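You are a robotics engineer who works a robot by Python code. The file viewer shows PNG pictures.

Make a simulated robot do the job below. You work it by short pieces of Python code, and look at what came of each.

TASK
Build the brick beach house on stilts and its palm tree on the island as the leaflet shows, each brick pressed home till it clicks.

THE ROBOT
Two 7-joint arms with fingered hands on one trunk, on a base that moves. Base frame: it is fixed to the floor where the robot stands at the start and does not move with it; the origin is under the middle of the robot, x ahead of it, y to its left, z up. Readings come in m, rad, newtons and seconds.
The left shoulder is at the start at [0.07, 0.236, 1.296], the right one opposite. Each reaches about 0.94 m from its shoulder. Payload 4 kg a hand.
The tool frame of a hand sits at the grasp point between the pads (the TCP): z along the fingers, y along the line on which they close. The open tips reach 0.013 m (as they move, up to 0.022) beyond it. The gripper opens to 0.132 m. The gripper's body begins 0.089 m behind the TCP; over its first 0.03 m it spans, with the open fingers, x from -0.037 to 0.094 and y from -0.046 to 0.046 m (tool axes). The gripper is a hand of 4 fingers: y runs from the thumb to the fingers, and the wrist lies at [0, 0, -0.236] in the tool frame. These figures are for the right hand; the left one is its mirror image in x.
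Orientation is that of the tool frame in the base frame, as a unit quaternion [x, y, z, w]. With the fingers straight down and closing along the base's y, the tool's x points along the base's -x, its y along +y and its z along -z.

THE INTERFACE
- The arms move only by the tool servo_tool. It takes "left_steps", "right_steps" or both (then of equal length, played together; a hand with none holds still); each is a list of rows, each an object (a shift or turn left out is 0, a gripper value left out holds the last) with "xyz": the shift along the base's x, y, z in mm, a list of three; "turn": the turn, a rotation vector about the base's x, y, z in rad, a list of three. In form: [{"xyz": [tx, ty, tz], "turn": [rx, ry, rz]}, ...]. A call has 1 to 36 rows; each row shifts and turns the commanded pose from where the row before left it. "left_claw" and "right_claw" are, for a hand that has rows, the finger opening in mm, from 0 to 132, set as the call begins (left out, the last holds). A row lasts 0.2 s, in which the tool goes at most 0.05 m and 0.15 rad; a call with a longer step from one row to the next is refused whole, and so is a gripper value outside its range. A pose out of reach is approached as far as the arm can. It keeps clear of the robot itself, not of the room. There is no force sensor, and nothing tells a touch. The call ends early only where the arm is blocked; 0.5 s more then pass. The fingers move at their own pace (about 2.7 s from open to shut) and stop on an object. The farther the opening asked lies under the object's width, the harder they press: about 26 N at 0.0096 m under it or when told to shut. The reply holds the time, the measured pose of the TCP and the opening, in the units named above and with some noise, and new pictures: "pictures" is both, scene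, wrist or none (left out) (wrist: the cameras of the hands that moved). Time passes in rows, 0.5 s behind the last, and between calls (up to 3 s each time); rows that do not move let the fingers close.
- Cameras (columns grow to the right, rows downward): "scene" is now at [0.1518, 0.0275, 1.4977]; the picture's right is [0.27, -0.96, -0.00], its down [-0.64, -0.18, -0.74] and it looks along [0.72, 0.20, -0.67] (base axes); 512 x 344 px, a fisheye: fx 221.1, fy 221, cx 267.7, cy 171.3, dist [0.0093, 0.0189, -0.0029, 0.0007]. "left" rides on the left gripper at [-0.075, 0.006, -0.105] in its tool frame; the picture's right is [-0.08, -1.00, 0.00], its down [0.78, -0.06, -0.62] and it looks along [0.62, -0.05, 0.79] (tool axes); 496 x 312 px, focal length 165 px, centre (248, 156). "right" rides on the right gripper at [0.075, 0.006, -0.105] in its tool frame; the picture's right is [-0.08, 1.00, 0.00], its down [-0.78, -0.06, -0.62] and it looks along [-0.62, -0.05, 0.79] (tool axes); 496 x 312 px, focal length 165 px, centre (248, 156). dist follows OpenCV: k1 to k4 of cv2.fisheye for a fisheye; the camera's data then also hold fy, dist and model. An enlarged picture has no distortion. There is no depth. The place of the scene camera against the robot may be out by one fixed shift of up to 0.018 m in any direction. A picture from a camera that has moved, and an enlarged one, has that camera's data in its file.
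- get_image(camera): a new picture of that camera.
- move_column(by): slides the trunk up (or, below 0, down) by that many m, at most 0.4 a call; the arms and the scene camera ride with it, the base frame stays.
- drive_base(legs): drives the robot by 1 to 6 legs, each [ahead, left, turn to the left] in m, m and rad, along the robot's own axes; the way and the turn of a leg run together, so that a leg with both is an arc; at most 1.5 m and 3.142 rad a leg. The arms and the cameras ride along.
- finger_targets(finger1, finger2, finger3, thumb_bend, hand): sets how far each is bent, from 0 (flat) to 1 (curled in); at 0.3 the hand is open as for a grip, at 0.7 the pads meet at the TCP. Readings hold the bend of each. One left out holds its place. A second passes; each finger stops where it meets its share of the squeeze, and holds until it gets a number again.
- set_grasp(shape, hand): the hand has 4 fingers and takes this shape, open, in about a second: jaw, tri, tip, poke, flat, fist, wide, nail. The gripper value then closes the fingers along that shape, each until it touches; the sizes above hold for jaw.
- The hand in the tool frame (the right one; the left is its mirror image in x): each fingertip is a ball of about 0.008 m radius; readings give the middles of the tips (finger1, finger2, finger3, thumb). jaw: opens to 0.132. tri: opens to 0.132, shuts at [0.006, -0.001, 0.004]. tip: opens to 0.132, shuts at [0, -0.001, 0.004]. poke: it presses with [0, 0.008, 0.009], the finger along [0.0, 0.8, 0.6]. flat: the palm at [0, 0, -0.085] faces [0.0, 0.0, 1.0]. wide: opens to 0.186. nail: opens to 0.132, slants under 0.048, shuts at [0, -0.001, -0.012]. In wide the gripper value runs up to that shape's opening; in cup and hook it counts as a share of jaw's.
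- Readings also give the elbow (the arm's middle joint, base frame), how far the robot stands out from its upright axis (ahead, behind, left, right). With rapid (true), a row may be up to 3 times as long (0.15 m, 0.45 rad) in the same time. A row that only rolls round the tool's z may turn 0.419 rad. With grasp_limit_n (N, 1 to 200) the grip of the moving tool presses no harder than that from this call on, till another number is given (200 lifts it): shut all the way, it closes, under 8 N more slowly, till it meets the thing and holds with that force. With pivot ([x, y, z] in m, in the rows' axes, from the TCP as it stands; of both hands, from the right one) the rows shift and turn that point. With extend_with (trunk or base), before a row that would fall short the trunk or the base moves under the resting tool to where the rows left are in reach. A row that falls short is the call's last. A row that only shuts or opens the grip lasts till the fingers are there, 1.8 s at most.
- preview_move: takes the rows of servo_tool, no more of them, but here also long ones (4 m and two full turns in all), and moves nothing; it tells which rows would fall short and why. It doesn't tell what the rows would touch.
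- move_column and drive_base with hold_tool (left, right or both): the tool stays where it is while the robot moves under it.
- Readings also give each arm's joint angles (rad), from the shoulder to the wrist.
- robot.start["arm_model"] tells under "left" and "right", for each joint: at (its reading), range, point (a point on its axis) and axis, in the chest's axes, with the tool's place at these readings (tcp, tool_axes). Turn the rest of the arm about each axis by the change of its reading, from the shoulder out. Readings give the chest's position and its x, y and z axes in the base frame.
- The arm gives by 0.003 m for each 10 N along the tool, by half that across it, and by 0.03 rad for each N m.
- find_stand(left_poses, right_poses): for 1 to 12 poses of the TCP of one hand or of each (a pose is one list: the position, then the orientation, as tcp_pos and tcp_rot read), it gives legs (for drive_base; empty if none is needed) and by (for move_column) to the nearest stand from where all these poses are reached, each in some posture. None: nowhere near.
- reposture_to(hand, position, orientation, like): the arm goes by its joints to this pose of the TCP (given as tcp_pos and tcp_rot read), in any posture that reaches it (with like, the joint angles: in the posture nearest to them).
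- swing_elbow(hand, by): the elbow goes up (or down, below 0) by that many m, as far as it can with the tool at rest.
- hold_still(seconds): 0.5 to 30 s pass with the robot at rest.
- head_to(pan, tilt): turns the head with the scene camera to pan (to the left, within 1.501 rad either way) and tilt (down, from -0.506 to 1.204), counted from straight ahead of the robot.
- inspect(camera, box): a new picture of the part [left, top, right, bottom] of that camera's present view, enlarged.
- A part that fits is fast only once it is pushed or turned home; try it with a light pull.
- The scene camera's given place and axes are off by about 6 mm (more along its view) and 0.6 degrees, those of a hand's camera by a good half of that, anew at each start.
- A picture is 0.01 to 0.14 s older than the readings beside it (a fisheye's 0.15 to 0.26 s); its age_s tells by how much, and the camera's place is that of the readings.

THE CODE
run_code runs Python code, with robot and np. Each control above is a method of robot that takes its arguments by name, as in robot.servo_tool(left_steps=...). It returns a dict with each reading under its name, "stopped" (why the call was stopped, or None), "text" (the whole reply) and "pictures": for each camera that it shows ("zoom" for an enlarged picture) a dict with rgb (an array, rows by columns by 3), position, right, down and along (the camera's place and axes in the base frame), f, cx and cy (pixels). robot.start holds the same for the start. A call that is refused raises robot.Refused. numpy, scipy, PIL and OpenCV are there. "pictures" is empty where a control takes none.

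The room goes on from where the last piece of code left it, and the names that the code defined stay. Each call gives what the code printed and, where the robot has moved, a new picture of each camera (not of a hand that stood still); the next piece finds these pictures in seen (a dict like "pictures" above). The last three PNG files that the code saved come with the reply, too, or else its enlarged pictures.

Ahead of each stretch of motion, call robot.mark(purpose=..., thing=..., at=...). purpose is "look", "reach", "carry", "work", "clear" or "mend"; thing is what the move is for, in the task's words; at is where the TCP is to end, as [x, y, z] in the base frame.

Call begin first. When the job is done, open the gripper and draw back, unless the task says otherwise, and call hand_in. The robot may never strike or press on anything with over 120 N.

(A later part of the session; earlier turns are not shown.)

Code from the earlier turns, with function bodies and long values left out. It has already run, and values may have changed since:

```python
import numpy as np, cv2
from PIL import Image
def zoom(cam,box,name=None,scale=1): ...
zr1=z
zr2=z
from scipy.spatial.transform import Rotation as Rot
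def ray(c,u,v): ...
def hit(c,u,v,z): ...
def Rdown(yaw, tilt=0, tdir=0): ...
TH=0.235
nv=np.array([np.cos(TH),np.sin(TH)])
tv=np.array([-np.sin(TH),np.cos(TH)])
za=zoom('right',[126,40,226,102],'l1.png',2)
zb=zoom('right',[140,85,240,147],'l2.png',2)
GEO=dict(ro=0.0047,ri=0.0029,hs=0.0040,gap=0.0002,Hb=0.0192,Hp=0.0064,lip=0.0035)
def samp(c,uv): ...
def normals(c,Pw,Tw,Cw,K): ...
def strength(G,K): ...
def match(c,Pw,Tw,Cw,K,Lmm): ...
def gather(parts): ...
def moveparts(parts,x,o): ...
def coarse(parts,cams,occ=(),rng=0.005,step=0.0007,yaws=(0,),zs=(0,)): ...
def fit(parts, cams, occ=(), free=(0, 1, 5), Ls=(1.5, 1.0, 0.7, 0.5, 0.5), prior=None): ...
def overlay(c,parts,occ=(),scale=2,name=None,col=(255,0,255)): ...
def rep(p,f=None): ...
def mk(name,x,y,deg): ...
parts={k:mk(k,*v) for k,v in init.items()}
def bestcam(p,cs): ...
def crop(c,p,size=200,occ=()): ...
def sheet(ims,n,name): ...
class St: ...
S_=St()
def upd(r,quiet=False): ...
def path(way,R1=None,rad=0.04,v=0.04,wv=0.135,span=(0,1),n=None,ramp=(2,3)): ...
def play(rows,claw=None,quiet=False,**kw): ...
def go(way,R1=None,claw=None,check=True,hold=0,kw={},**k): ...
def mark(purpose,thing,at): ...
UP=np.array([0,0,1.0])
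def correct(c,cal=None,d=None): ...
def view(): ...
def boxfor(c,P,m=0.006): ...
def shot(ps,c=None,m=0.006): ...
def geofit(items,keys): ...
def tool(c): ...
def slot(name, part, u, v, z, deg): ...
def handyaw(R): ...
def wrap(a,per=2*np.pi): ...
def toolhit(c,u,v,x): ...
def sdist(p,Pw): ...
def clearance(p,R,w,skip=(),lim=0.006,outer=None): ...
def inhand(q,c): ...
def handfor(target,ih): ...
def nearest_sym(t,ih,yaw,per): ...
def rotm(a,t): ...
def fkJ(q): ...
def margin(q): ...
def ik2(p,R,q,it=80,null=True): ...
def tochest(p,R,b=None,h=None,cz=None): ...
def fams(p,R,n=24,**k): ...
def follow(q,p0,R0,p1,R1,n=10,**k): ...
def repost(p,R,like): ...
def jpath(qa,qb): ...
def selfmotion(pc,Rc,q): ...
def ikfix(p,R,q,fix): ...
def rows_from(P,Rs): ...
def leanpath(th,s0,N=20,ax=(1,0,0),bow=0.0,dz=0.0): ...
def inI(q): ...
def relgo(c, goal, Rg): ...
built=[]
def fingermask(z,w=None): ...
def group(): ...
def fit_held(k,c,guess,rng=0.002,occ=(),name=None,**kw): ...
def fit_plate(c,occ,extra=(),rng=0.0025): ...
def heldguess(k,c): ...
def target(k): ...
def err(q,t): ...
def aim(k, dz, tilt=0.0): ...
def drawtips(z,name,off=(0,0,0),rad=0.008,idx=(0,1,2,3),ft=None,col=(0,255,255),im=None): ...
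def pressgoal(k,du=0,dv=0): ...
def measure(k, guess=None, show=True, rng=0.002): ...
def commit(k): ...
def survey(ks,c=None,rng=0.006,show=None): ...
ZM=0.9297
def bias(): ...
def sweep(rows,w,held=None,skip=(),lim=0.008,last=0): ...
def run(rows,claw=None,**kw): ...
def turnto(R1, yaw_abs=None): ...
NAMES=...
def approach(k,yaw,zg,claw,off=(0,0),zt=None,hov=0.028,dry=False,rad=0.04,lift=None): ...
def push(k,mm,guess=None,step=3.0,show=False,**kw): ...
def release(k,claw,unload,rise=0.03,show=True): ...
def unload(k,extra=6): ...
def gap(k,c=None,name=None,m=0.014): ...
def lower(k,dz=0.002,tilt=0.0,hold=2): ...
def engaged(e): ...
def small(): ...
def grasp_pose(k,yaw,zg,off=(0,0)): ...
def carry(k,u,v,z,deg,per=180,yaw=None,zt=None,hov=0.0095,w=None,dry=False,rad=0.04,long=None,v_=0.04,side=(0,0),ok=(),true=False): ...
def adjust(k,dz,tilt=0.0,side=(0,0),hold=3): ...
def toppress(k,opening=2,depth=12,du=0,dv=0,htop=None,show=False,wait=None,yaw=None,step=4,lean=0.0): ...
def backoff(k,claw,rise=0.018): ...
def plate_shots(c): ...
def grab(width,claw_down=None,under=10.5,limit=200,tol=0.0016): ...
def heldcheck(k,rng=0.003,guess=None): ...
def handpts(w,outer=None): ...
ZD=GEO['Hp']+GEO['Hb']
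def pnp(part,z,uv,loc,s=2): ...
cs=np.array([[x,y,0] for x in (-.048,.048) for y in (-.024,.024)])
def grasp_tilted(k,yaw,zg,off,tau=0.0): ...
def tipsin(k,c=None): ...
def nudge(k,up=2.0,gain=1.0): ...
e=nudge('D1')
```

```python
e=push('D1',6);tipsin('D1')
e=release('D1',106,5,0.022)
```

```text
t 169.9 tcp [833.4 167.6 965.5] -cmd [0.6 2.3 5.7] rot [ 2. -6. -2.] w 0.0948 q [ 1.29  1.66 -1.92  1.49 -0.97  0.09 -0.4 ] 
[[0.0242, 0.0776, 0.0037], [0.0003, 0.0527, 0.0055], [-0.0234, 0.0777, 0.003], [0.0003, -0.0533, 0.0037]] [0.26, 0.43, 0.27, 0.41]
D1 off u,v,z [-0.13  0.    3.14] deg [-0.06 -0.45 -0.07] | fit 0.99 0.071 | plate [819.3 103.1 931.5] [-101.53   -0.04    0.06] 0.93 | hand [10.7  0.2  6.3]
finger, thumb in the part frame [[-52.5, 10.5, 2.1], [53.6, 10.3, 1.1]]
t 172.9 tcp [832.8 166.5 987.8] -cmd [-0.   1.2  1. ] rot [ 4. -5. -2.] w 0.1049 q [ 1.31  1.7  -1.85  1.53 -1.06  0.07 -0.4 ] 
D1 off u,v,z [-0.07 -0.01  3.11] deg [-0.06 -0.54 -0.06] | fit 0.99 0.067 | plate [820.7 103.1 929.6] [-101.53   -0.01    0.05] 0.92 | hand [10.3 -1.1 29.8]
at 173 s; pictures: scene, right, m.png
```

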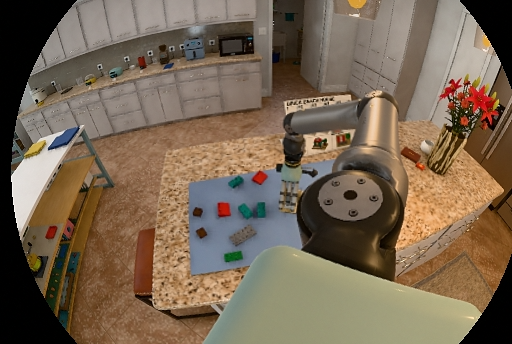

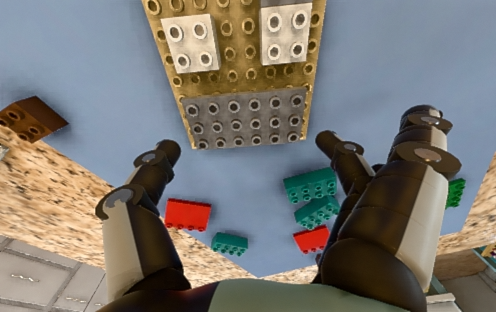

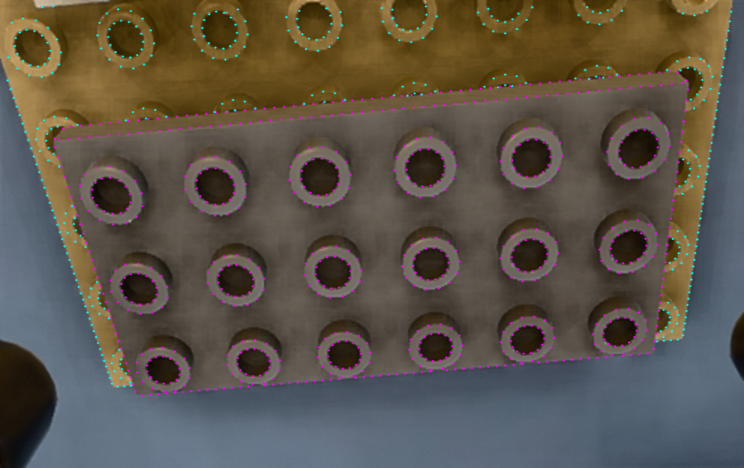

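```python
e=toppress('D1',opening=47,depth=16,du=-0.008,lean=np.radians(1.0),show=True);gap('D1');tipsin('D1');
```

```text
t 176.0 tcp [833.7 163.3 978.3] -cmd [ 2.2  0.7 20.3] rot [  0. -39. -10.] w 0.0474 q [ 1.28  1.7  -1.88  1.54 -0.96  0.04 -0.39] 
[[0.0227, 0.1027, -0.0118], [-0.0004, 0.0292, 0.0042], [-0.0237, 0.1018, -0.0121], [-0.0002, -0.0337, 0.0029]] [0.01, 0.58, 0.01, 0.55]
D1 off u,v,z [-0.09 -0.09 -0.16] deg [-0.11  0.13  0.  ] | fit 0.97 0.083 | plate [819.6 102.1 929. ] [-101.5     0.01   -0.  ] 0.89 | hand [ 7.8  1.6 22.3]
D1 gap 0.01 | with lean -0.02 [ 0.   -0.07] corners [ 0.01 -0.05  0.02 -0.05] inl 0.97 n 618
finger, thumb in the part frame [[-27.8, 8.4, 17.6], [35.1, 7.8, 20.0]]
at 176 s; pictures: scene, right, left, m.png
```

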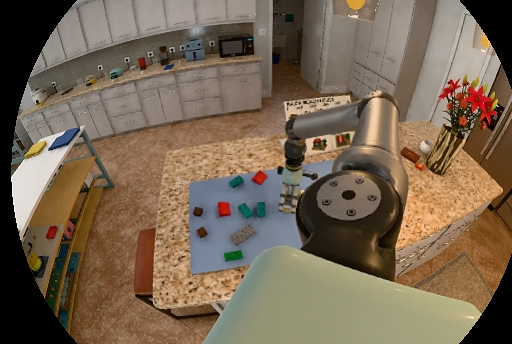

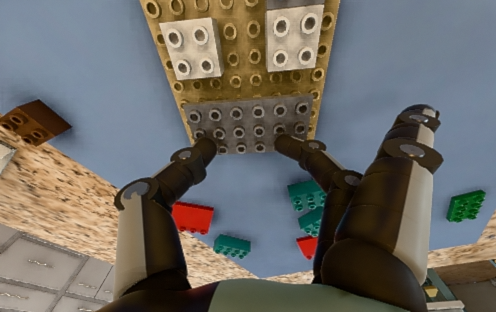

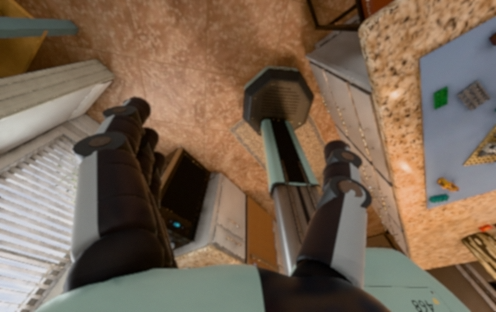

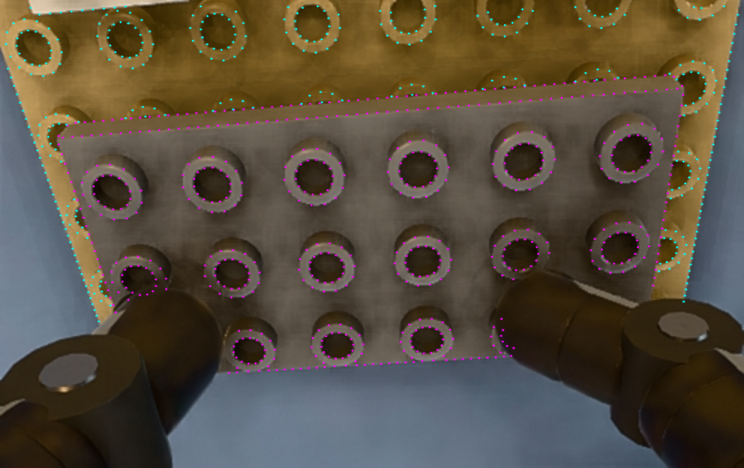

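```python
S_.depth=19;unload('D1',8);commit('D1')
E=np.array([hit(za,345/2,0,0.9325),hit(za,760/2,398/2,0.9325),hit(zb,864/2,181/2,0.9325)]);print(E,E[:,:2]@nv,E[:,:2]@tv)
print([hit(zr1,86/2,170/2,0.9325)[:2]@np.c_[nv,tv],hit(zr1,358/2,589/2,0.9325)[:2]@np.c_[nv,tv],hit(zr2,748/2,557/2,0.9325)[:2]@np.c_[nv,tv]])
print({k:np.round(p.p[:2]@np.c_[nv,tv],3).tolist() for k,p in parts.items() if k not in built})
S_.tau=np.radians(1.0)
approach('D2',37,0.0145,108,off=(0,0.008),dry=True)
for t_ in (0.09,0.05,0.0):
    p=np.r_[0.585*nv+t_*tv,ZM+0.008]
    print(t_,robot.preview_move(right_steps=path([S_.p+UP*0.02,parts['D2'].p+UP*0.04,p],Rdown(TH)))['text'].split('\n')[0])
Image.fromarray(S_.im[::4,::4]).save('m.png')
```

```text
[[0.5284 0.3565 0.9325]
 [0.5059 0.4528 0.9325]
 [0.4891 0.5221 0.9325]] [0.5969 0.5975 0.5973] [0.2236 0.3226 0.3938]
[array([ 0.5995, -0.4429]), array([ 1.0642, -0.4455]), array([1.0594, 0.4002])]
{'D2': [0.724, 0.185], 'Y1': [0.647, -0.206], 'Y2': [0.674, -0.253], 'T1': [1.001, 0.17], 'T2': [0.83, 0.159], 'T3': [0.82, 0.096], 'T4': [0.641, -0.345], 'R1': [1.005, 0.06], 'R2': [0.859, 0.241], 'P': [1.027, -0.381], 'B1': [1.027, -0.136], 'B2': [0.761, 0.341], 'B3': [0.864, 0.354], 'G1': [0.944, -0.319], 'G2': [0.642, 0.234], 'I': [0.821, -0.092]}
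yaw 37.6 rows 10 at grasp {} way {}
every row is in reach
0.09 every row is in reach
0.05 every row is in reach
0.0 every row is in reach
at 177 s; pictures: scene, right, left, m.png
```

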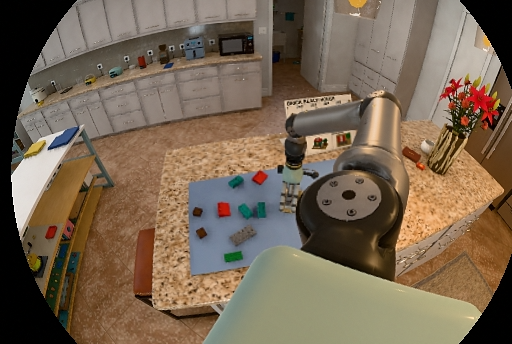

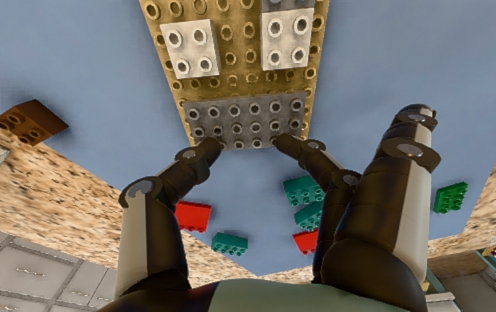

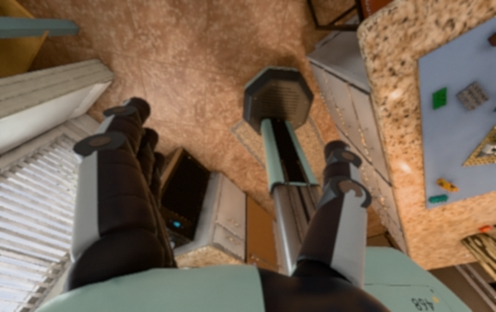

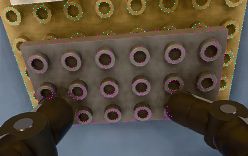

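```python
k='D2'
approach(k,37,0.0135,108,off=(0,0.008),hov=0.024)
g,Rg=grasp_pose(k,np.radians(37),0.0132,(0,0.008));gc,Rc=relgo(S_.c,g,Rg)
play(path([np.r_[gc[:2],gc[2]+0.014],gc],Rc,v=0.010,span=(0,0.5),rad=0.006,ramp=(1,2)),claw=104)
heldcheck(k,guess=parts[k]);o=tipsin(k)
```

```text
yaw 37.6 rows 10 at grasp {} way {}
t 179.3 tcp [664.5 354.8 967.7] -cmd [-2.4  1.1  0.8] rot [-3. -5. -4.] w 0.1064 q [ 1.31  1.35 -1.86  1.93 -1.05 -0.24  0.99] 
D2 [661.89 350.62 930.86] ypr deg [-52.38   0.     0.  ] {'n': 750, 'inl': np.float64(0.97), 'rms': 0.072, 'sd': array([0.05, 0.04, 0.11, 1.  ])}
t 180.4 tcp [668.2 355.7 944.9] -cmd [0.6 2.4 1.6] rot [ 1. -3. -7.] w 0.105 q [ 1.34  1.33 -1.97  1.89 -0.96 -0.22  0.96] 
held [ 9.  -0.5 14.3] [-90.   -1.4   0. ] 0.97 0.073 z 0.9297
finger, thumb in the part frame [[-60.6, 8.7, 9.6], [61.3, 8.9, 8.5]]
at 180 s; pictures: scene, right, l1.png, g.png
```

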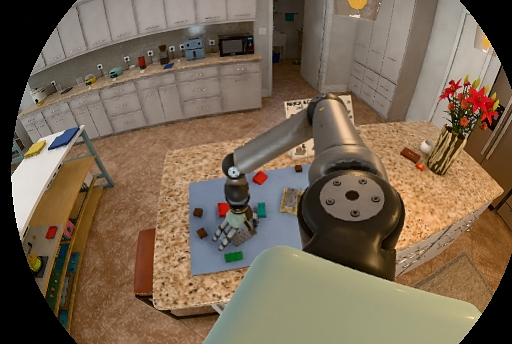

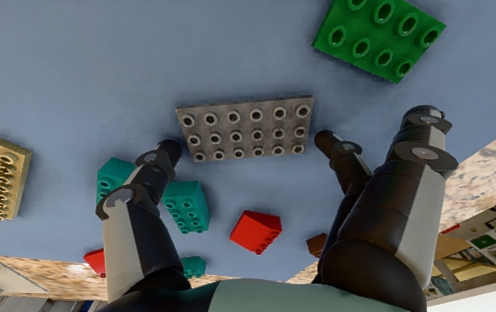

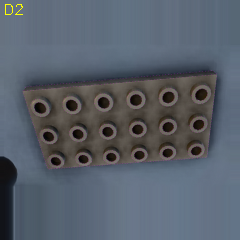

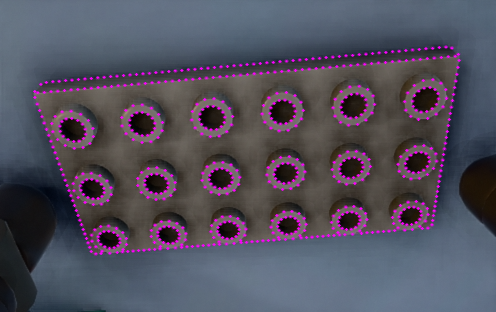

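```python
r=play([dict(xyz=[0,0,0])],claw=90,grasp_limit_n=4);print(r['right_fingertips'],r['right_bend'])
heldcheck(k,guess=parts[k]);tipsin(k)
def NT(n,t,z): return np.r_[n*nv+t*tv,z]
tp,tR=tool(S_.c);q=parts[k].copy();q.p=NT(0.615,0.085,parts[k].p[2]);q.R=Rot.from_euler('z',TH-np.pi/2)
dR=Rot.from_euler('z',wrap(q.yaw-parts[k].yaw,np.pi));goal=q.p+dR.apply(tp-parts[k].p);goal[2]=tp[2]
gc=S_.p+goal-tp;mid=S_.p+NT(-0.025,-0.085,0)
mark('work',NAMES['D'],goal)
rows=path([mid,gc],dR*S_.R,v=0.018,rad=0.06,span=(0,0.8));S_.b=bias();print(sweep(rows,0.092,k))
r=run(rows);print(r['right_fingertips'],r['right_bend'])
heldcheck(k,rng=0.005);tipsin(k);print(parts[k].p[:2]@np.c_[nv,tv],np.degrees(parts[k].yaw))
```

```text
t 181.9 tcp [666.3 354.  945.3] -cmd [-1.3  0.7  2. ] rot [ 1. -3. -7.] w 0.0877 q [ 1.34  1.33 -1.97  1.89 -0.96 -0.22  0.96] 
[[0.0224, 0.0987, -0.0083], [0.0002, 0.05, 0.0052], [-0.023, 0.0968, -0.0071], [-0.0003, -0.0536, 0.0037]] [0.06, 0.44, 0.06, 0.43]
held [ 8.9 -1.2 14.9] [-90.1  -1.4  -0. ] 0.97 0.073 z 0.9308
finger, thumb in the part frame [[-51.0, 8.6, 11.0], [52.6, 9.3, 9.9]]
{}
t 185.6 tcp [584.3 228.1 944.7] -cmd [-1.4  2.4  1.4] rot [-4. -3. -1.] w 0.0891 q [ 1.16  1.62 -2.02  2.25 -0.79 -0.47  1.3 ] 
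[[0.0232, 0.0991, -0.0092], [-0.0002, 0.0524, 0.0053], [-0.0232, 0.0995, -0.0106], [0.0001, -0.0554, 0.0025]] [0.04, 0.43, 0.02, 0.43]
held [ 4.7 -0.1 12.9] [-90.7  -3.    0.2] 0.3 0.146 z 0.9331
finger, thumb in the part frame [[-52.1, 4.3, 10.3], [55.7, 5.3, 7.4]]
[0.6179 0.085 ] -77.06765630390635
at 186 s; pictures: scene, right, g.png
```

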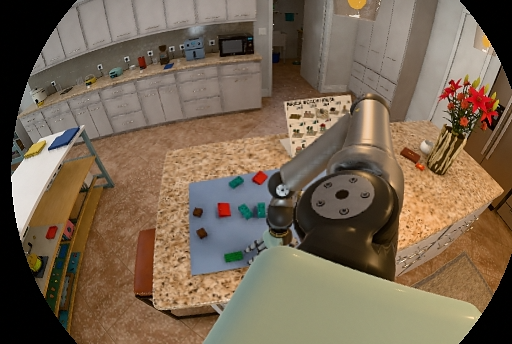

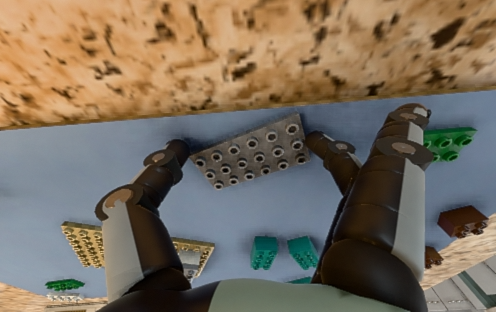

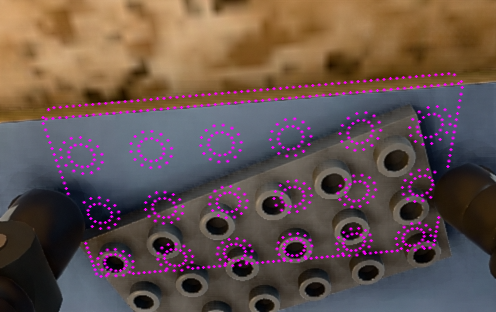

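```python
c=view();q=parts[k];tp,tR=tool(c);q.p=np.r_[(tp+tR.apply([-0.012,0,0]))[:2],ZM];q.R=Rot.from_euler('z',TH-np.pi/2-np.radians(0))
z=fingermask(correct(zoom('right',[170,95,330,200])))
print(coarse([q],[z],rng=0.014,step=0.001,yaws=np.radians(np.arange(-27,28,3))));f=fit([q],[z],free=(0,1,2,5));rep(q,f);S_.c=c
print(q.p[:2]@np.c_[nv,tv]);tipsin(k);overlay(z,[q],name='l1.png')
zE=correct(zoom('right',[0,90,130,150],'l2.png',2))
```

```text
[0.005  0.002  0.     0.     0.     0.3142]
D2 [601.43 232.47 930.87] ypr deg [-57.76   0.     0.  ] {'n': 709, 'inl': np.float64(0.95), 'rms': 0.092, 'sd': array([0.09, 0.04, 0.11, 1.22])}
[0.639 0.086]
finger, thumb in the part frame [[-53.9, 1.0, 10.7], [48.2, -33.7, 11.5]]
at 186 s; pictures: l1.png, l2.png
```

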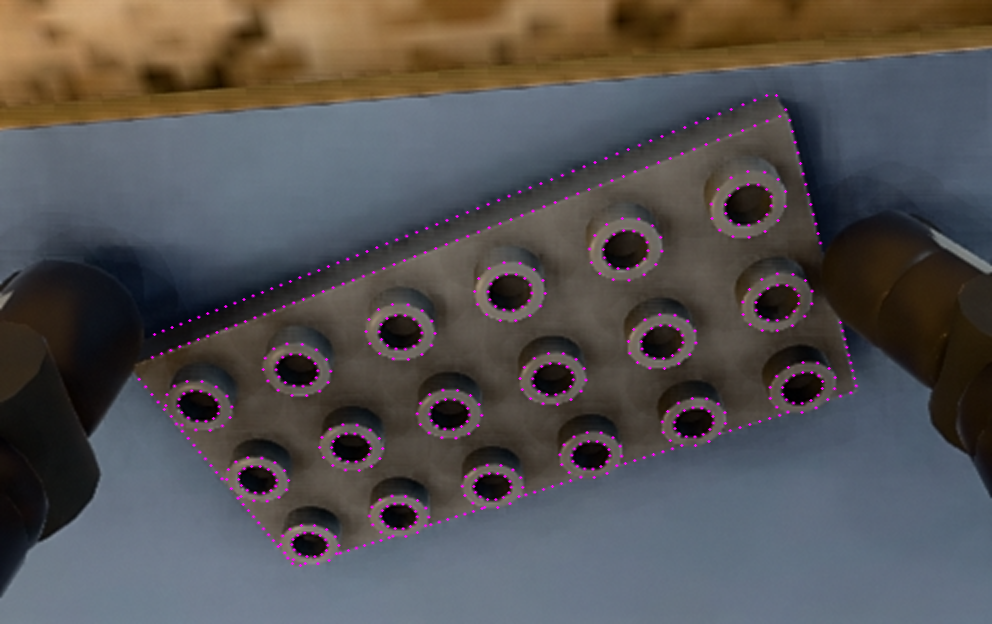

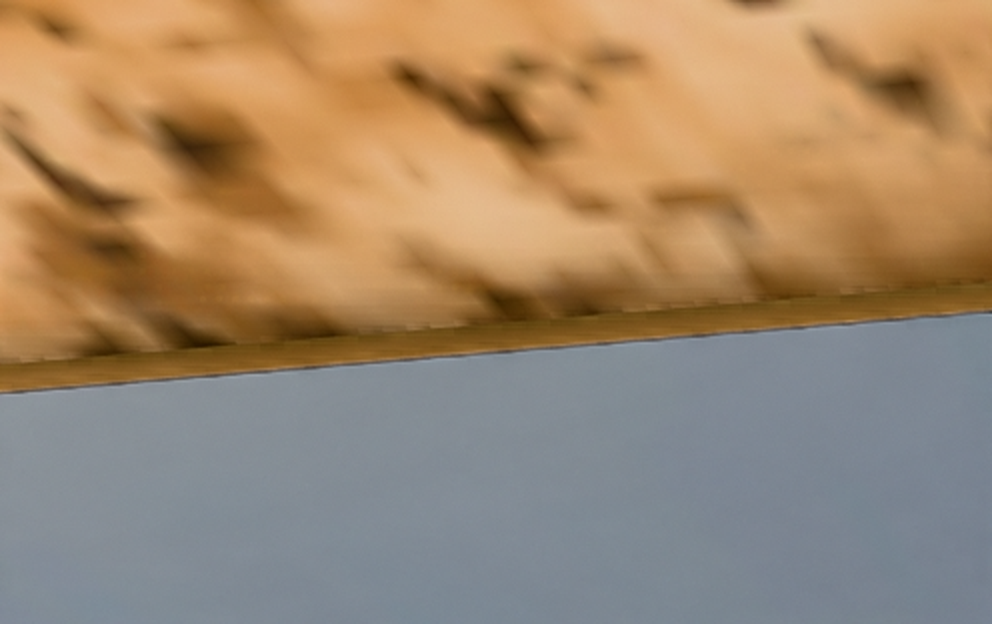

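```python
zE=correct(zE);zq=parts[k].p[2]
top=[hit(zE,0,393/2,zq),hit(zE,496,311/2,zq)];nE=np.mean([p[:2]@nv for p in top]);print([p[:2]@nv for p in top])
o,d=ray(zE,248,322/2);print('mat thickness',zq-(o+d*(nE-o[:2]@nv)/(d[:2]@nv))[2])
def cmdfor(goal): return S_.p+goal-tool(S_.c)[0]
tp,tR=tool(S_.c);t0=0.083;Rf=Rdown(TH)*Rot.from_rotvec([-np.radians(1),0,0]);Rc=Rf*tR.inv()*S_.R
A=cmdfor(NT(0.692,t0,zq+0.0155));Bp=cmdfor(NT(nE+0.006+0.0238+0.0068,t0,zq+0.0155))
mark('work',NAMES['D'],Bp+bias())
play([dict(xyz=[0,0,7]),dict(xyz=[0,0,9])],claw=96,grasp_limit_n=200,quiet=True)
run(path([np.r_[A[:2],S_.p[2]],A],Rc,v=0.025,rad=0.012,ramp=(1,3)),claw=56)
r=run(path([Bp],v=0.012,ramp=(1,3)));print(r['right_fingertips'])
q=parts[k];q.p=NT(nE+0.006,0.084,zq);q.R=Rot.from_euler('z',TH-np.pi/2)
c=view();z=fingermask(correct(zoom('right',[150,60,350,186])));print(coarse([q],[z],rng=0.009,step=0.001,yaws=np.radians(np.arange(-9,10,1.5))));f=fit([q],[z],free=(0,1,2,5));rep(q,f);S_.c=c
print(q.p[:2]@np.c_[nv,tv],nE);tipsin(k);overlay(z,[q],name='l1.png');
```

```text
[np.float64(0.5979512359991573), np.float64(0.5978170400476237)]
mat thickness 0.008190612811145082
t 188.3 tcp [653.4 240.9 944.2] -cmd [-0.2  0.9  0.5] rot [-5. -6. -1.] w 0.0558 q [ 1.18  1.62 -1.94  2.07 -0.85 -0.32  1.2 ] 
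t 189.9 tcp [597.5 227.7 946.2] -cmd [-0.2  1.1  2.5] rot [-5. -6. -1.] w 0.0564 q [ 1.12  1.63 -1.97  2.22 -0.8  -0.45  1.28] 
[[0.0229, 0.101, -0.0104], [0.0005, 0.0363, 0.0051], [-0.0223, 0.1017, -0.0112], [-0.0001, -0.038, 0.003]]
[-0.      0.009   0.      0.      0.      0.0524]
D2 [567.97 231.23 931.03] ypr deg [-72.79   0.     0.  ] {'n': 704, 'inl': np.float64(0.21), 'rms': 0.162, 'sd': array([0.13, 0.1 , 0.27, 3.21])}
[0.6062 0.0926] 0.5978841380233906
finger, thumb in the part frame [[-25.3, 29.9, 9.8], [48.9, 25.9, 10.7]]
at 190 s; pictures: scene, right, l1.png
```

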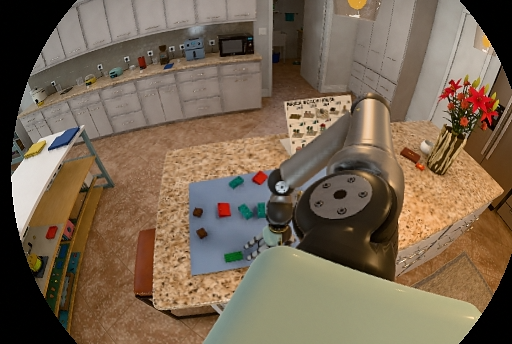

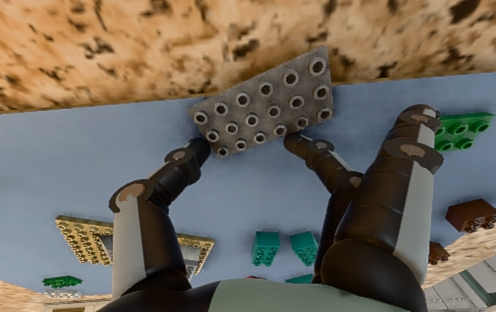

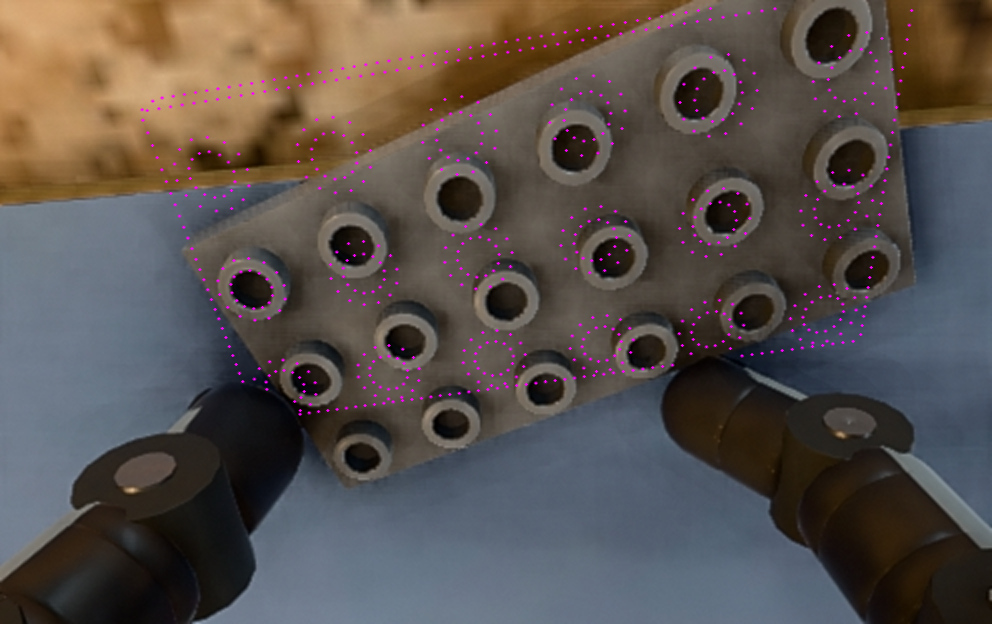

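```python
q.R=Rot.from_euler('z',np.radians(-58));q.p=NT(0.607,0.092,zq)
z=fingermask(correct(zoom('right',[160,40,360,166])));print(coarse([q],[z],rng=0.009,step=0.001,yaws=np.radians(np.arange(-6,7,1.5))));f=fit([q],[z],free=range(6));rep(q,f)
print(q.p[:2]@np.c_[nv,tv],nE);tipsin(k);overlay(z,[q],name='l1.png',scale=1)
print(np.round(q.w(cs)[:,:2]@np.c_[nv,tv],4))
```

```text
[0.003 0.004 0.    0.    0.    0.   ]
D2 [572.16 235.3  930.68] ypr deg [-57.65   0.    -0.01] {'n': 744, 'inl': np.float64(0.95), 'rms': 0.081, 'sd': array([0.06, 0.04, 0.1 , 3.24, 3.74, 1.47])}
[0.6112 0.0956] 0.5978841380233906
finger, thumb in the part frame [[-15.4, 29.8, 10.2], [55.2, 6.5, 11.0]]
[[0.573  0.1333]
 [0.6184 0.1488]
 [0.604  0.0424]
 [0.6495 0.058 ]]
at 190 s; pictures: l1.png
```

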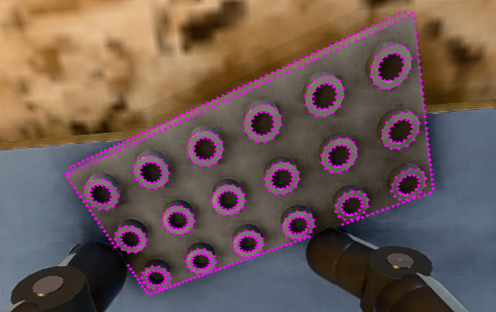

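```python
tp,tR=tool(c);S_.c=c;z0=tp[2];print(tp[:2]@np.c_[nv,tv])
way=[cmdfor(NT(0.664,tp[:2]@tv,z0)),cmdfor(NT(0.664,0.104,z0)),cmdfor(NT(nE+0.006+0.0238+0.007,0.102,z0))]
r=run(path(way,v=0.012,rad=0.008,ramp=(1,3)))
def refit_flat(k,p,yaw,box=None,rng=0.008,dy=10):
    q=parts[k];q.p=np.r_[p[:2],ZM+0.001];q.R=Rot.from_euler('z',yaw);c=view();z=fingermask(shot([q],c,0.016))
    coarse([q],[z],rng=rng,step=0.001,yaws=np.radians(np.arange(-dy,dy+1,1.5)));f=fit([q],[z],free=range(6));rep(q,f);S_.c=c;print('n,t',q.p[:2]@np.c_[nv,tv]);tipsin(k);overlay(z,[q],name='l1.png',scale=1);return f
refit_flat(k,NT(0.604,0.095,0),TH-np.pi/2+0.03);
```

```text
[0.635  0.0834]
t 192.0 tcp [591.5 247.2 946.1] -cmd [-1.5  2.6  2.4] rot [-3. -6.  1.] w 0.0564 q [ 1.11  1.58 -1.93  2.22 -0.83 -0.46  1.34] 
D2 [558.95 233.78 929.57] ypr deg [-71.53  -0.11  -0.01] {'n': 754, 'inl': np.float64(0.95), 'rms': 0.075, 'sd': array([0.06, 0.03, 0.1 , 3.19, 4.2 , 1.27])}
n,t [0.598  0.0972]
finger, thumb in the part frame [[-37.9, 38.1, 10.5], [36.2, 32.4, 11.3]]
at 192 s; pictures: scene, right, l1.png
```

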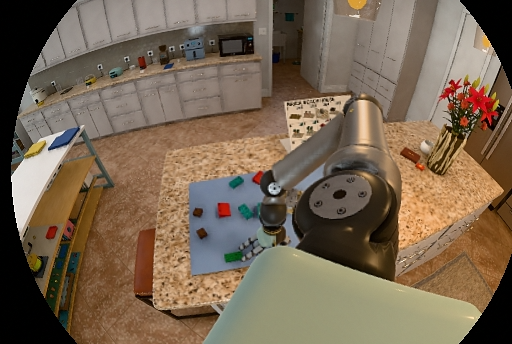

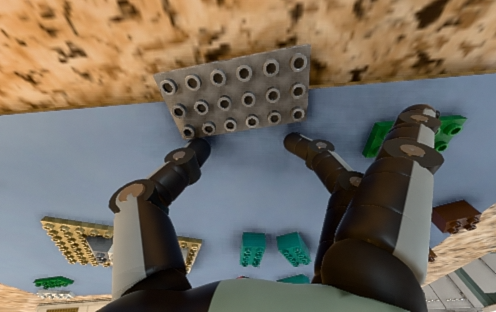

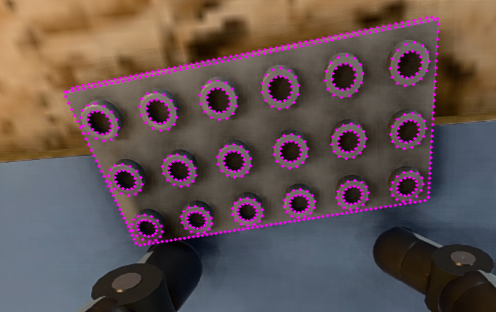

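```python
S_.tau=np.radians(1.1);q=parts[k];q.R=Rot.from_euler('z',q.yaw)
g,Rg=grasp_pose(k,TH+0.08,0.0065,(0,-0.0135));gc,Rc=relgo(S_.c,g,Rg);print(clearance(g,Rg,0.108,[k],outer=0),clearance(g,Rg,0.092,[k],outer=2))
mark('reach',NAMES['D'],g)
b0_=cmdfor(q.w(np.array([0,0.042,0]))*[1,1,0]+[0,0,tool(S_.c)[0][2]])
n_=5;d=(b0_-S_.p)*1e3;rv=(Rc*S_.R.inv()).as_rotvec()
rows=[dict(xyz=list(d/n_),turn=list(rv/n_))]*n_;p0,R0=S_.p,S_.R;S_.p,S_.R=b0_,Rc
rows+=path([np.r_[gc[:2],b0_[2]],gc],v=0.016,rad=0.006,ramp=(1,3));S_.p,S_.R=p0,R0
r=run(rows,claw=112)
heldcheck(k,guess=parts[k]);o=tipsin(k)
```

```text
{} {}
t 194.7 tcp [546.6 228.6 938.2] -cmd [-0.2  0.3  2.9] rot [-4. -6. -2.] w 0.1123 q [ 1.02  1.56 -1.98  2.3  -0.74 -0.58  1.28] 
held [-13.4   0.7   7.7] [-89.9  -1.1   0. ] 0.99 0.085 z 0.9305
finger, thumb in the part frame [[-63.5, -12.2, 3.1], [67.3, -12.7, 2.2]]
at 195 s; pictures: scene, right, g.png
```

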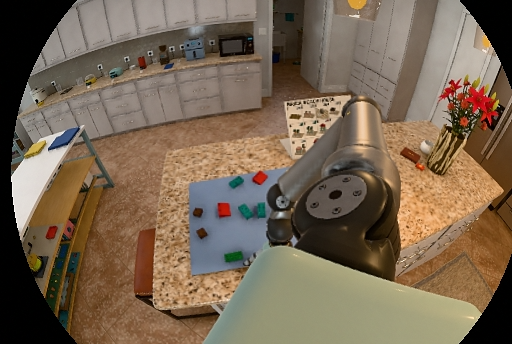

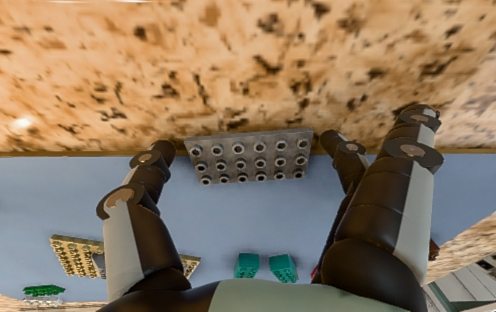

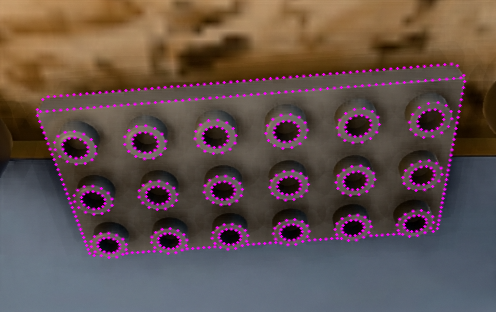

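```python
r=play([dict(xyz=[0,0,0])],claw=86);print(r['right_fingertips'],r['right_bend']);heldcheck(k,guess=parts[k]);o=tipsin(k)
assert (o[:,2]<4.6).all() and (o[:,2]>1).all() and (np.abs(o[:,0])<55).all()
carry('D2',5.5,4,ZD,90,per=180,zt=ZM+0.075,hov=0.012,v_=0.035,true=True,side=(0.002,0));tipsin('D2');
```

```text
t 196.0 tcp [546.9 228.7 938.3] -cmd [0.1 0.4 3. ] rot [-2. -6. -2.] w 0.0886 q [ 1.02  1.56 -1.98  2.3  -0.74 -0.58  1.28] 
[[0.0229, 0.0881, -0.0009], [0.0008, 0.0503, 0.0055], [-0.0232, 0.0919, -0.0029], [0.0005, -0.0556, 0.0038]] [0.14, 0.44, 0.12, 0.44]
held [-13.5  -1.8   7. ] [-89.8  -0.7   4.8] 0.96 0.091 z 0.9312
finger, thumb in the part frame [[-52.1, -13.9, 3.3], [53.8, -14.0, 3.7]]
yaw 78.2 rows 17 at seat {'f2/W1': -1.5, 'f2/S': 4.7, 'th/W2': -2.8} way {}
t 200.1 tcp [816.2  94.8 974. ] -cmd [0.2 0.4 0.8] rot [ 3. -7. -9.] w 0.0935 q [ 1.08  1.78 -1.8   1.59 -0.94  0.06 -0.42] 
D2 off u,v,z [ 2.   -1.37 10.06] deg [ 0.42 -2.4  -0.64] | fit 0.96 0.089 | plate [819.5 103.1 930.9] [-101.36    0.1     0.05] 0.88 | hand [-13.6  -1.3   7.5]
finger, thumb in the part frame [[-53.6, -13.7, 3.4], [53.3, -13.9, 2.6]]
at 200 s; pictures: scene, right, g.png, m.png
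```

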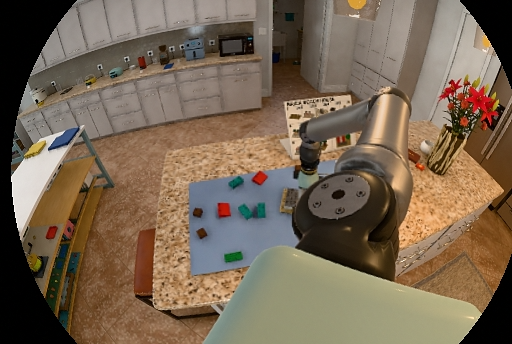

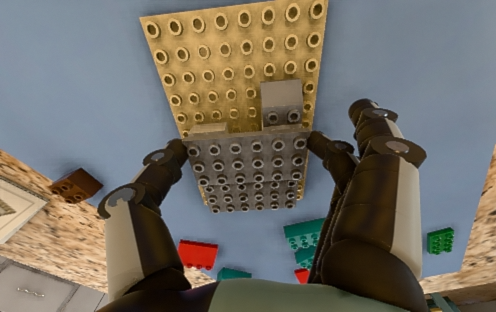

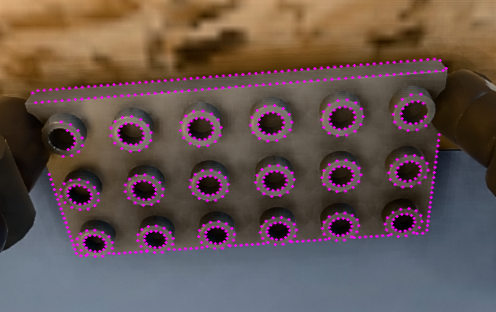

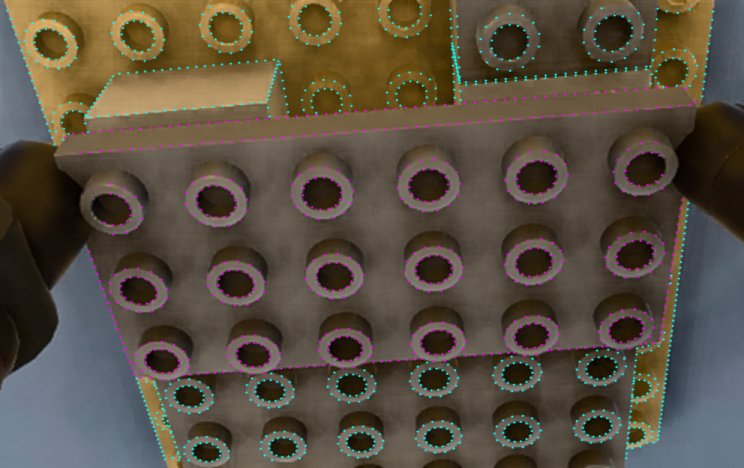

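```python
def seat(k,first=None,tries=2):
    if first: e=adjust(k,*first)
    e=lower(k,dz=0.0018)
    for i in range(tries):
        if engaged(e) or e[0][2]>5.2: break
        e=nudge(k,up=2.0 if i==0 else 0.0)
    small();return e
e=seat('D2',(0.0075,1.0,(0.0006,0)));tipsin('D2');
```

```text
t 201.2 tcp [817.8  95.2 969.8] -cmd [ 0.1  0.  -0.3] rot [ 5. -2. -6.] w 0.0935 q [ 1.08  1.79 -1.82  1.58 -0.88  0.1  -0.45] 
D2 off u,v,z [0.36 0.05 7.23] deg [-0.19 -0.1   0.08] | fit 0.96 0.088 | plate [820.  101.8 930.9] [-101.33    0.08    0.04] 0.87 | hand [-13.6  -1.3   7.5]
t 202.7 tcp [817.1  97.4 968.2] -cmd [-0.7  1.9  3.5] rot [ 3. -4. -8.] w 0.0936 q [ 1.08  1.78 -1.82  1.57 -0.87  0.09 -0.44] 
D2 off u,v,z [-0.67 -1.26  4.12] deg [ 0.08  1.06 -0.03] | fit 0.97 0.081 | plate [818.9 102.7 930.5] [-101.33    0.03    0.01] 0.86 | hand [-13.5  -1.2   6.9]
t 204.0 tcp [818.6  95.3 969.2] -cmd [-0.3  0.7  2.5] rot [ 5. -2. -5.] w 0.0934 q [ 1.07  1.78 -1.82  1.57 -0.87  0.1  -0.45] 
D2 off u,v,z [-0.18  0.27  4.4 ] deg [-0.03 -0.08  0.12] | fit 0.98 0.089 | plate [820.7 103.  929.8] [-101.29    0.04    0.05] 0.86 | hand [-13.6  -1.3   7.3]
t 205.3 tcp [817.5  95.6 967.5] -cmd [-1.   1.1  0.8] rot [ 5. -2. -3.] w 0.0934 q [ 1.07  1.78 -1.82  1.57 -0.87  0.1  -0.45] 
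D2 off u,v,z [0.88 0.02 4.26] deg [-0.04 -0.12  0.1 ] | fit 0.97 0.086 | plate [820.6 103.4 930.3] [-101.22    0.13    0.1 ] 0.88 | hand [-13.5  -1.3   7.2]
finger, thumb in the part frame [[-53.6, -13.6, 3.3], [53.7, -14.0, 2.9]]
at 205 s; pictures: scene, right, m.png
```

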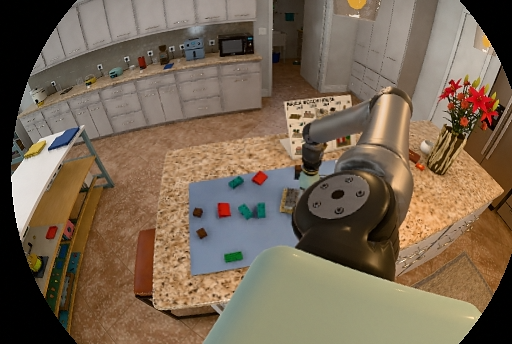

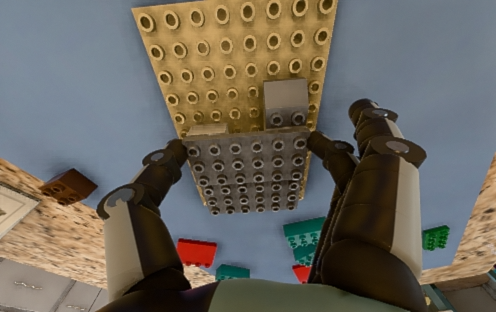

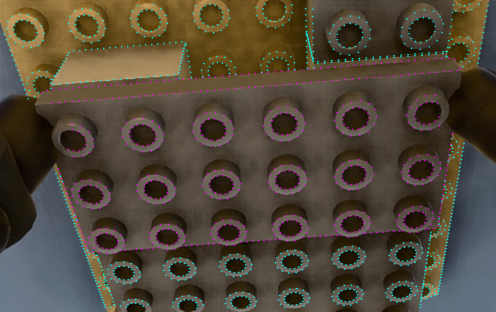

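```python
def nudge(k,up=2.0,gain=1.0,down=1.5):
    gc,Rc=aim(k,0);d=(gc-S_.p)*1e3*gain;rv=(Rc*S_.R.inv()).as_rotvec()
    play(([dict(xyz=[0,0,up])] if up else [])+[dict(xyz=[d[0]/2,d[1]/2,0],turn=list(map(float,rv/2))),dict(xyz=[d[0]/2,d[1]/2,0],turn=list(map(float,rv/2)))]+[dict(xyz=[0,0,-down/2])]*2+[dict(xyz=[0,0,0])])
    return measure(k,show=False)
e=nudge('D2',up=0,down=2.0);small()
```

```text
t 206.6 tcp [817.4  96.3 966.9] -cmd [-1.3  0.9  2.2] rot [ 5. -2. -1.] w 0.0934 q [ 1.07  1.78 -1.82  1.57 -0.87  0.1  -0.44] 
D2 off u,v,z [-0.21 -0.01  3.39] deg [-0.05  0.63  0.03] | fit 0.97 0.088 | plate [820.  102.6 930.1] [-101.3     0.12    0.1 ] 0.86 | hand [-13.5  -1.3   6.8]
at 207 s; pictures: scene, m.png
```

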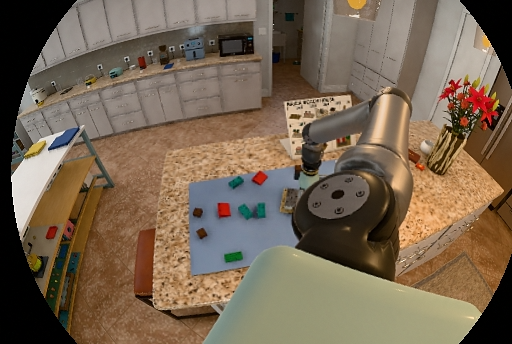

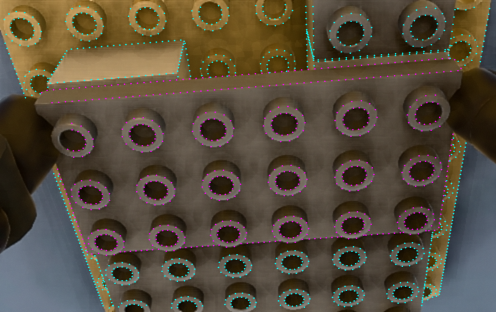

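```python
e=push('D2',3)
e=release('D2',106,3,0.022,show=False)
assert engaged(e)
e=toppress('D2',opening=47,depth=14,du=0.008,lean=np.radians(1.0),show=True);gap('D2');gap('D1');
```

```text
t 207.0 tcp [817.8  96.4 965.6] -cmd [-0.9  1.   3.9] rot [ 3. -4. -4.] w 0.0934 q [ 1.07  1.78 -1.83  1.56 -0.86  0.1  -0.44] 
[[0.0228, 0.0781, 0.0031], [0.0003, 0.0523, 0.0054], [-0.0226, 0.0878, 0.0002], [0.0004, -0.0546, 0.0039]] [0.26, 0.43, 0.16, 0.41]
D2 off u,v,z [-0.22 -0.02  3.17] deg [-0.06  1.26  0.05] | fit 0.97 0.085 | plate [820.3 102.  930. ] [-101.31    0.13    0.1 ] 0.85 | hand [-13.5  -1.2   6. ]
t 209.8 tcp [818.   96.2 988.6] -cmd [-0.7  0.8  1.9] rot [ 5. -2. -1.] w 0.1063 q [ 1.08  1.82 -1.76  1.6  -0.93  0.1  -0.46] 
D2 off u,v,z [-0.1   0.01  3.29] deg [-0.13  1.29  0.05] | fit 0.97 0.078 | plate [818.3 102.1 929.8] [-101.3    -0.03    0.04] 0.85 | hand [-14.1  -0.4  28.5]
t 213.1 tcp [821.1 100.6 978.7] -cmd [ 2.6  0.2 18.5] rot [ -2. -28.  -6.] w 0.0464 q [ 1.06  1.81 -1.8   1.59 -0.84  0.1  -0.44] 
[[0.0232, 0.1026, -0.0111], [0.0, 0.0289, 0.0041], [-0.0231, 0.0981, -0.0071], [-0.0002, -0.032, 0.0036]] [0.01, 0.58, 0.04, 0.56]
D2 off u,v,z [-0.03 -0.08 -0.13] deg [-0.05 -0.01  0.07] | fit 0.95 0.109 | plate [818.  102.1 930.8] [-101.35    0.09    0.03] 0.86 | hand [-8.4  1.4 22.4]
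D2 gap -0.06 | with lean -0.06 [0.04 0.01] corners [-0.1  -0.09 -0.03 -0.02] inl 0.95 n 569
D1 gap -0.03 | with lean -0.06 [ 0.13 -0.23] corners [-0.07 -0.27  0.15 -0.05] inl 0.92 n 701
at 213 s; pictures: scene, right, left, m.png
```

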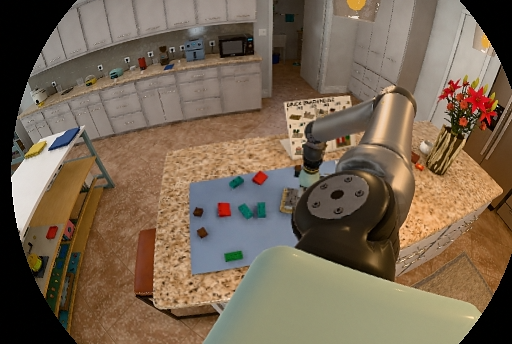

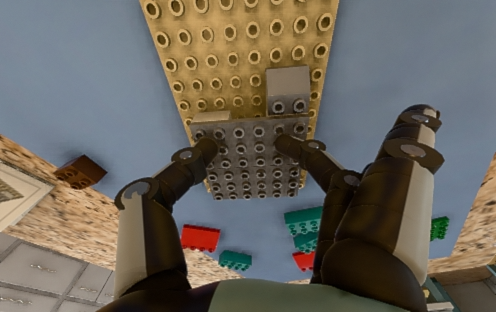

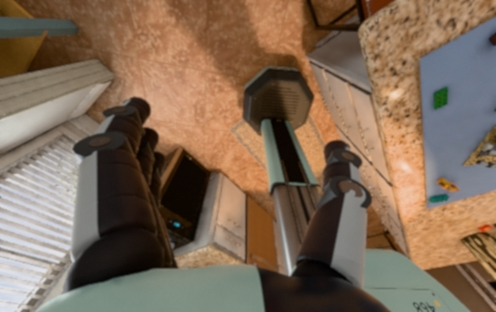

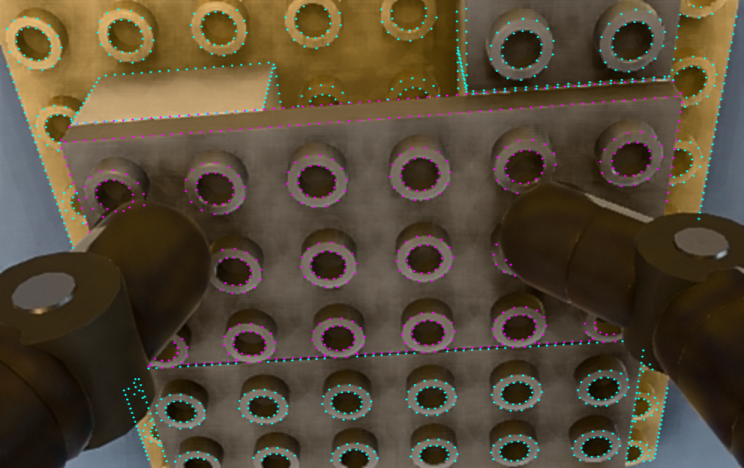

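```python
S_.depth=17;unload('D2',8);commit('D2');S_.tau=0.0
parts['Y1'].p=np.array([0.6785,-0.048,ZM]);parts['Y1'].R=Rot.from_euler('z',np.radians(-90.1));parts['Y2'].p=np.array([0.716,-0.0878,ZM])
approach('Y1',0,0.030,46,zt=ZM+0.095,hov=0.03)
z=shot([parts['Y1'],parts['Y2']],S_.c,0.008);overlay(z,[parts['Y1'],parts['Y2']],name='l1.png');
```

```text
yaw -0.1 rows 14 at grasp {} way {}
t 218.5 tcp [679.5 -44.2 988.9] -cmd [1.2 2.9 0.4] rot [-4.  0. -2.] w 0.0457 q [ 1.33  2.37 -2.1   1.94 -0.85 -0.07  0.62] 
Y1 [678.28 -51.33 929.84] ypr deg [-91.12   0.     0.  ] {'n': 180, 'inl': np.float64(0.99), 'rms': 0.094, 'sd': array([0.25, 0.08, 0.44, 8.32])}
at 219 s; pictures: scene, right, left, l1.png
```

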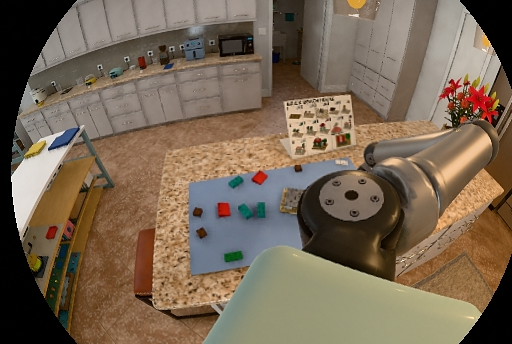

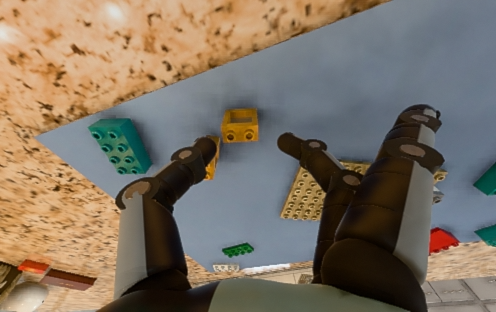

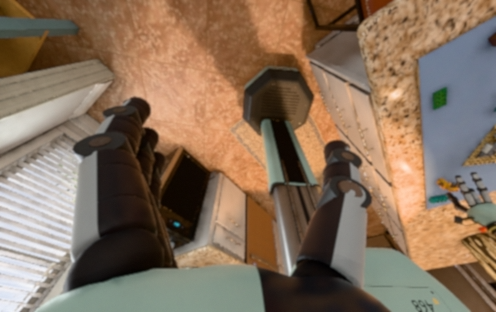

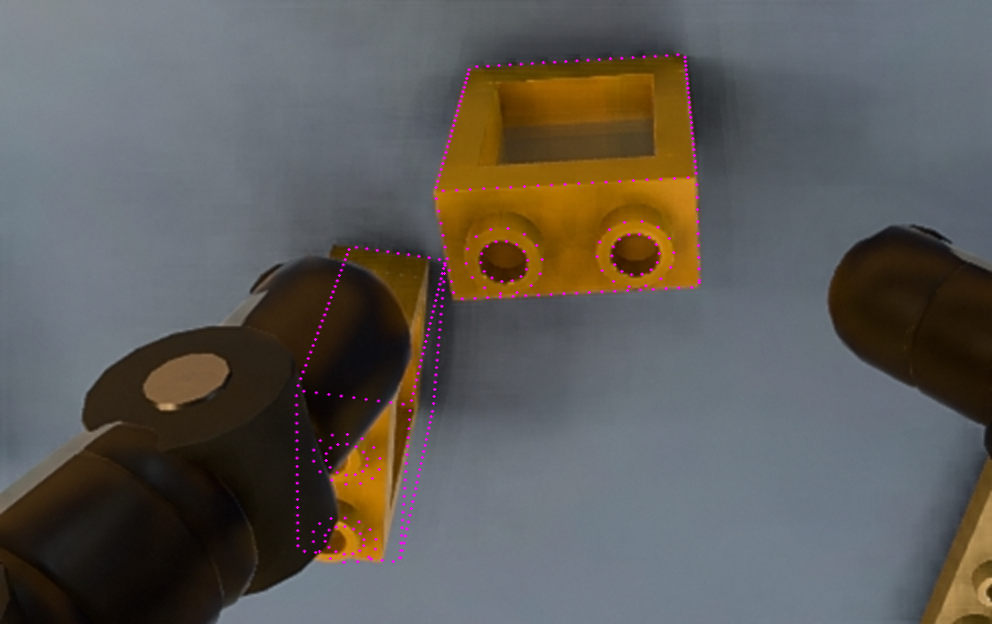

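```python
ZW=ZD+GEO['Hp']
S_.g=('Y1',0.0,0.029,(0,0),46)
grab(31.6,45)
carry('Y1',4,6.5,ZW,0,per=180,yaw=-11,zt=ZM+0.105,hov=0.010);
```

```text
fix [ -0.7  -5.8 -31.5] {} {}
Y1 [678.57 -51.21 929.82] ypr deg [-90.89   0.     0.  ] {'n': 172, 'inl': np.float64(0.97), 'rms': 0.109, 'sd': array([0.29, 0.08, 0.38, 9.87])}
left [-1.   0.6 -0.2]
t 221.0 tcp [677.1 -51.7 959. ] -cmd [-0.5  1.3  2. ] rot [-7. -4. -0.] w 0.0289 q [ 1.38  2.33 -2.22  1.87 -0.78 -0.09  0.6 ] 
[[0.0226, 0.0991, -0.0096], [0.0007, 0.0205, 0.0038], [-0.0222, 0.0975, -0.0072], [-0.0001, -0.0235, 0.0023]] [0.03, 0.63, 0.06, 0.61]
held [-0.4 -0.9 27.4] [-89.9   0.4  -0.8] 0.92 0.085
yaw -11.4 rows 15 at seat {} way {}
t 224.2 tcp [ 863.8  126.7 1000.7] -cmd [1.1 1.4 2. ] rot [-1. -9.  1.] w 0.0281 q [ 1.3   1.75 -1.85  1.46 -1.03  0.1   1.05] 
Y1 off u,v,z [-0.42  1.18 10.4 ] deg [-0.74 -0.38  0.02] | fit 0.91 0.103 | plate [817.5 101.4 930. ] [-101.35   -0.04    0.11] 0.93 | hand [-0.4 -0.8 27.5]
at 224 s; pictures: scene, right, g.png, m.png
```

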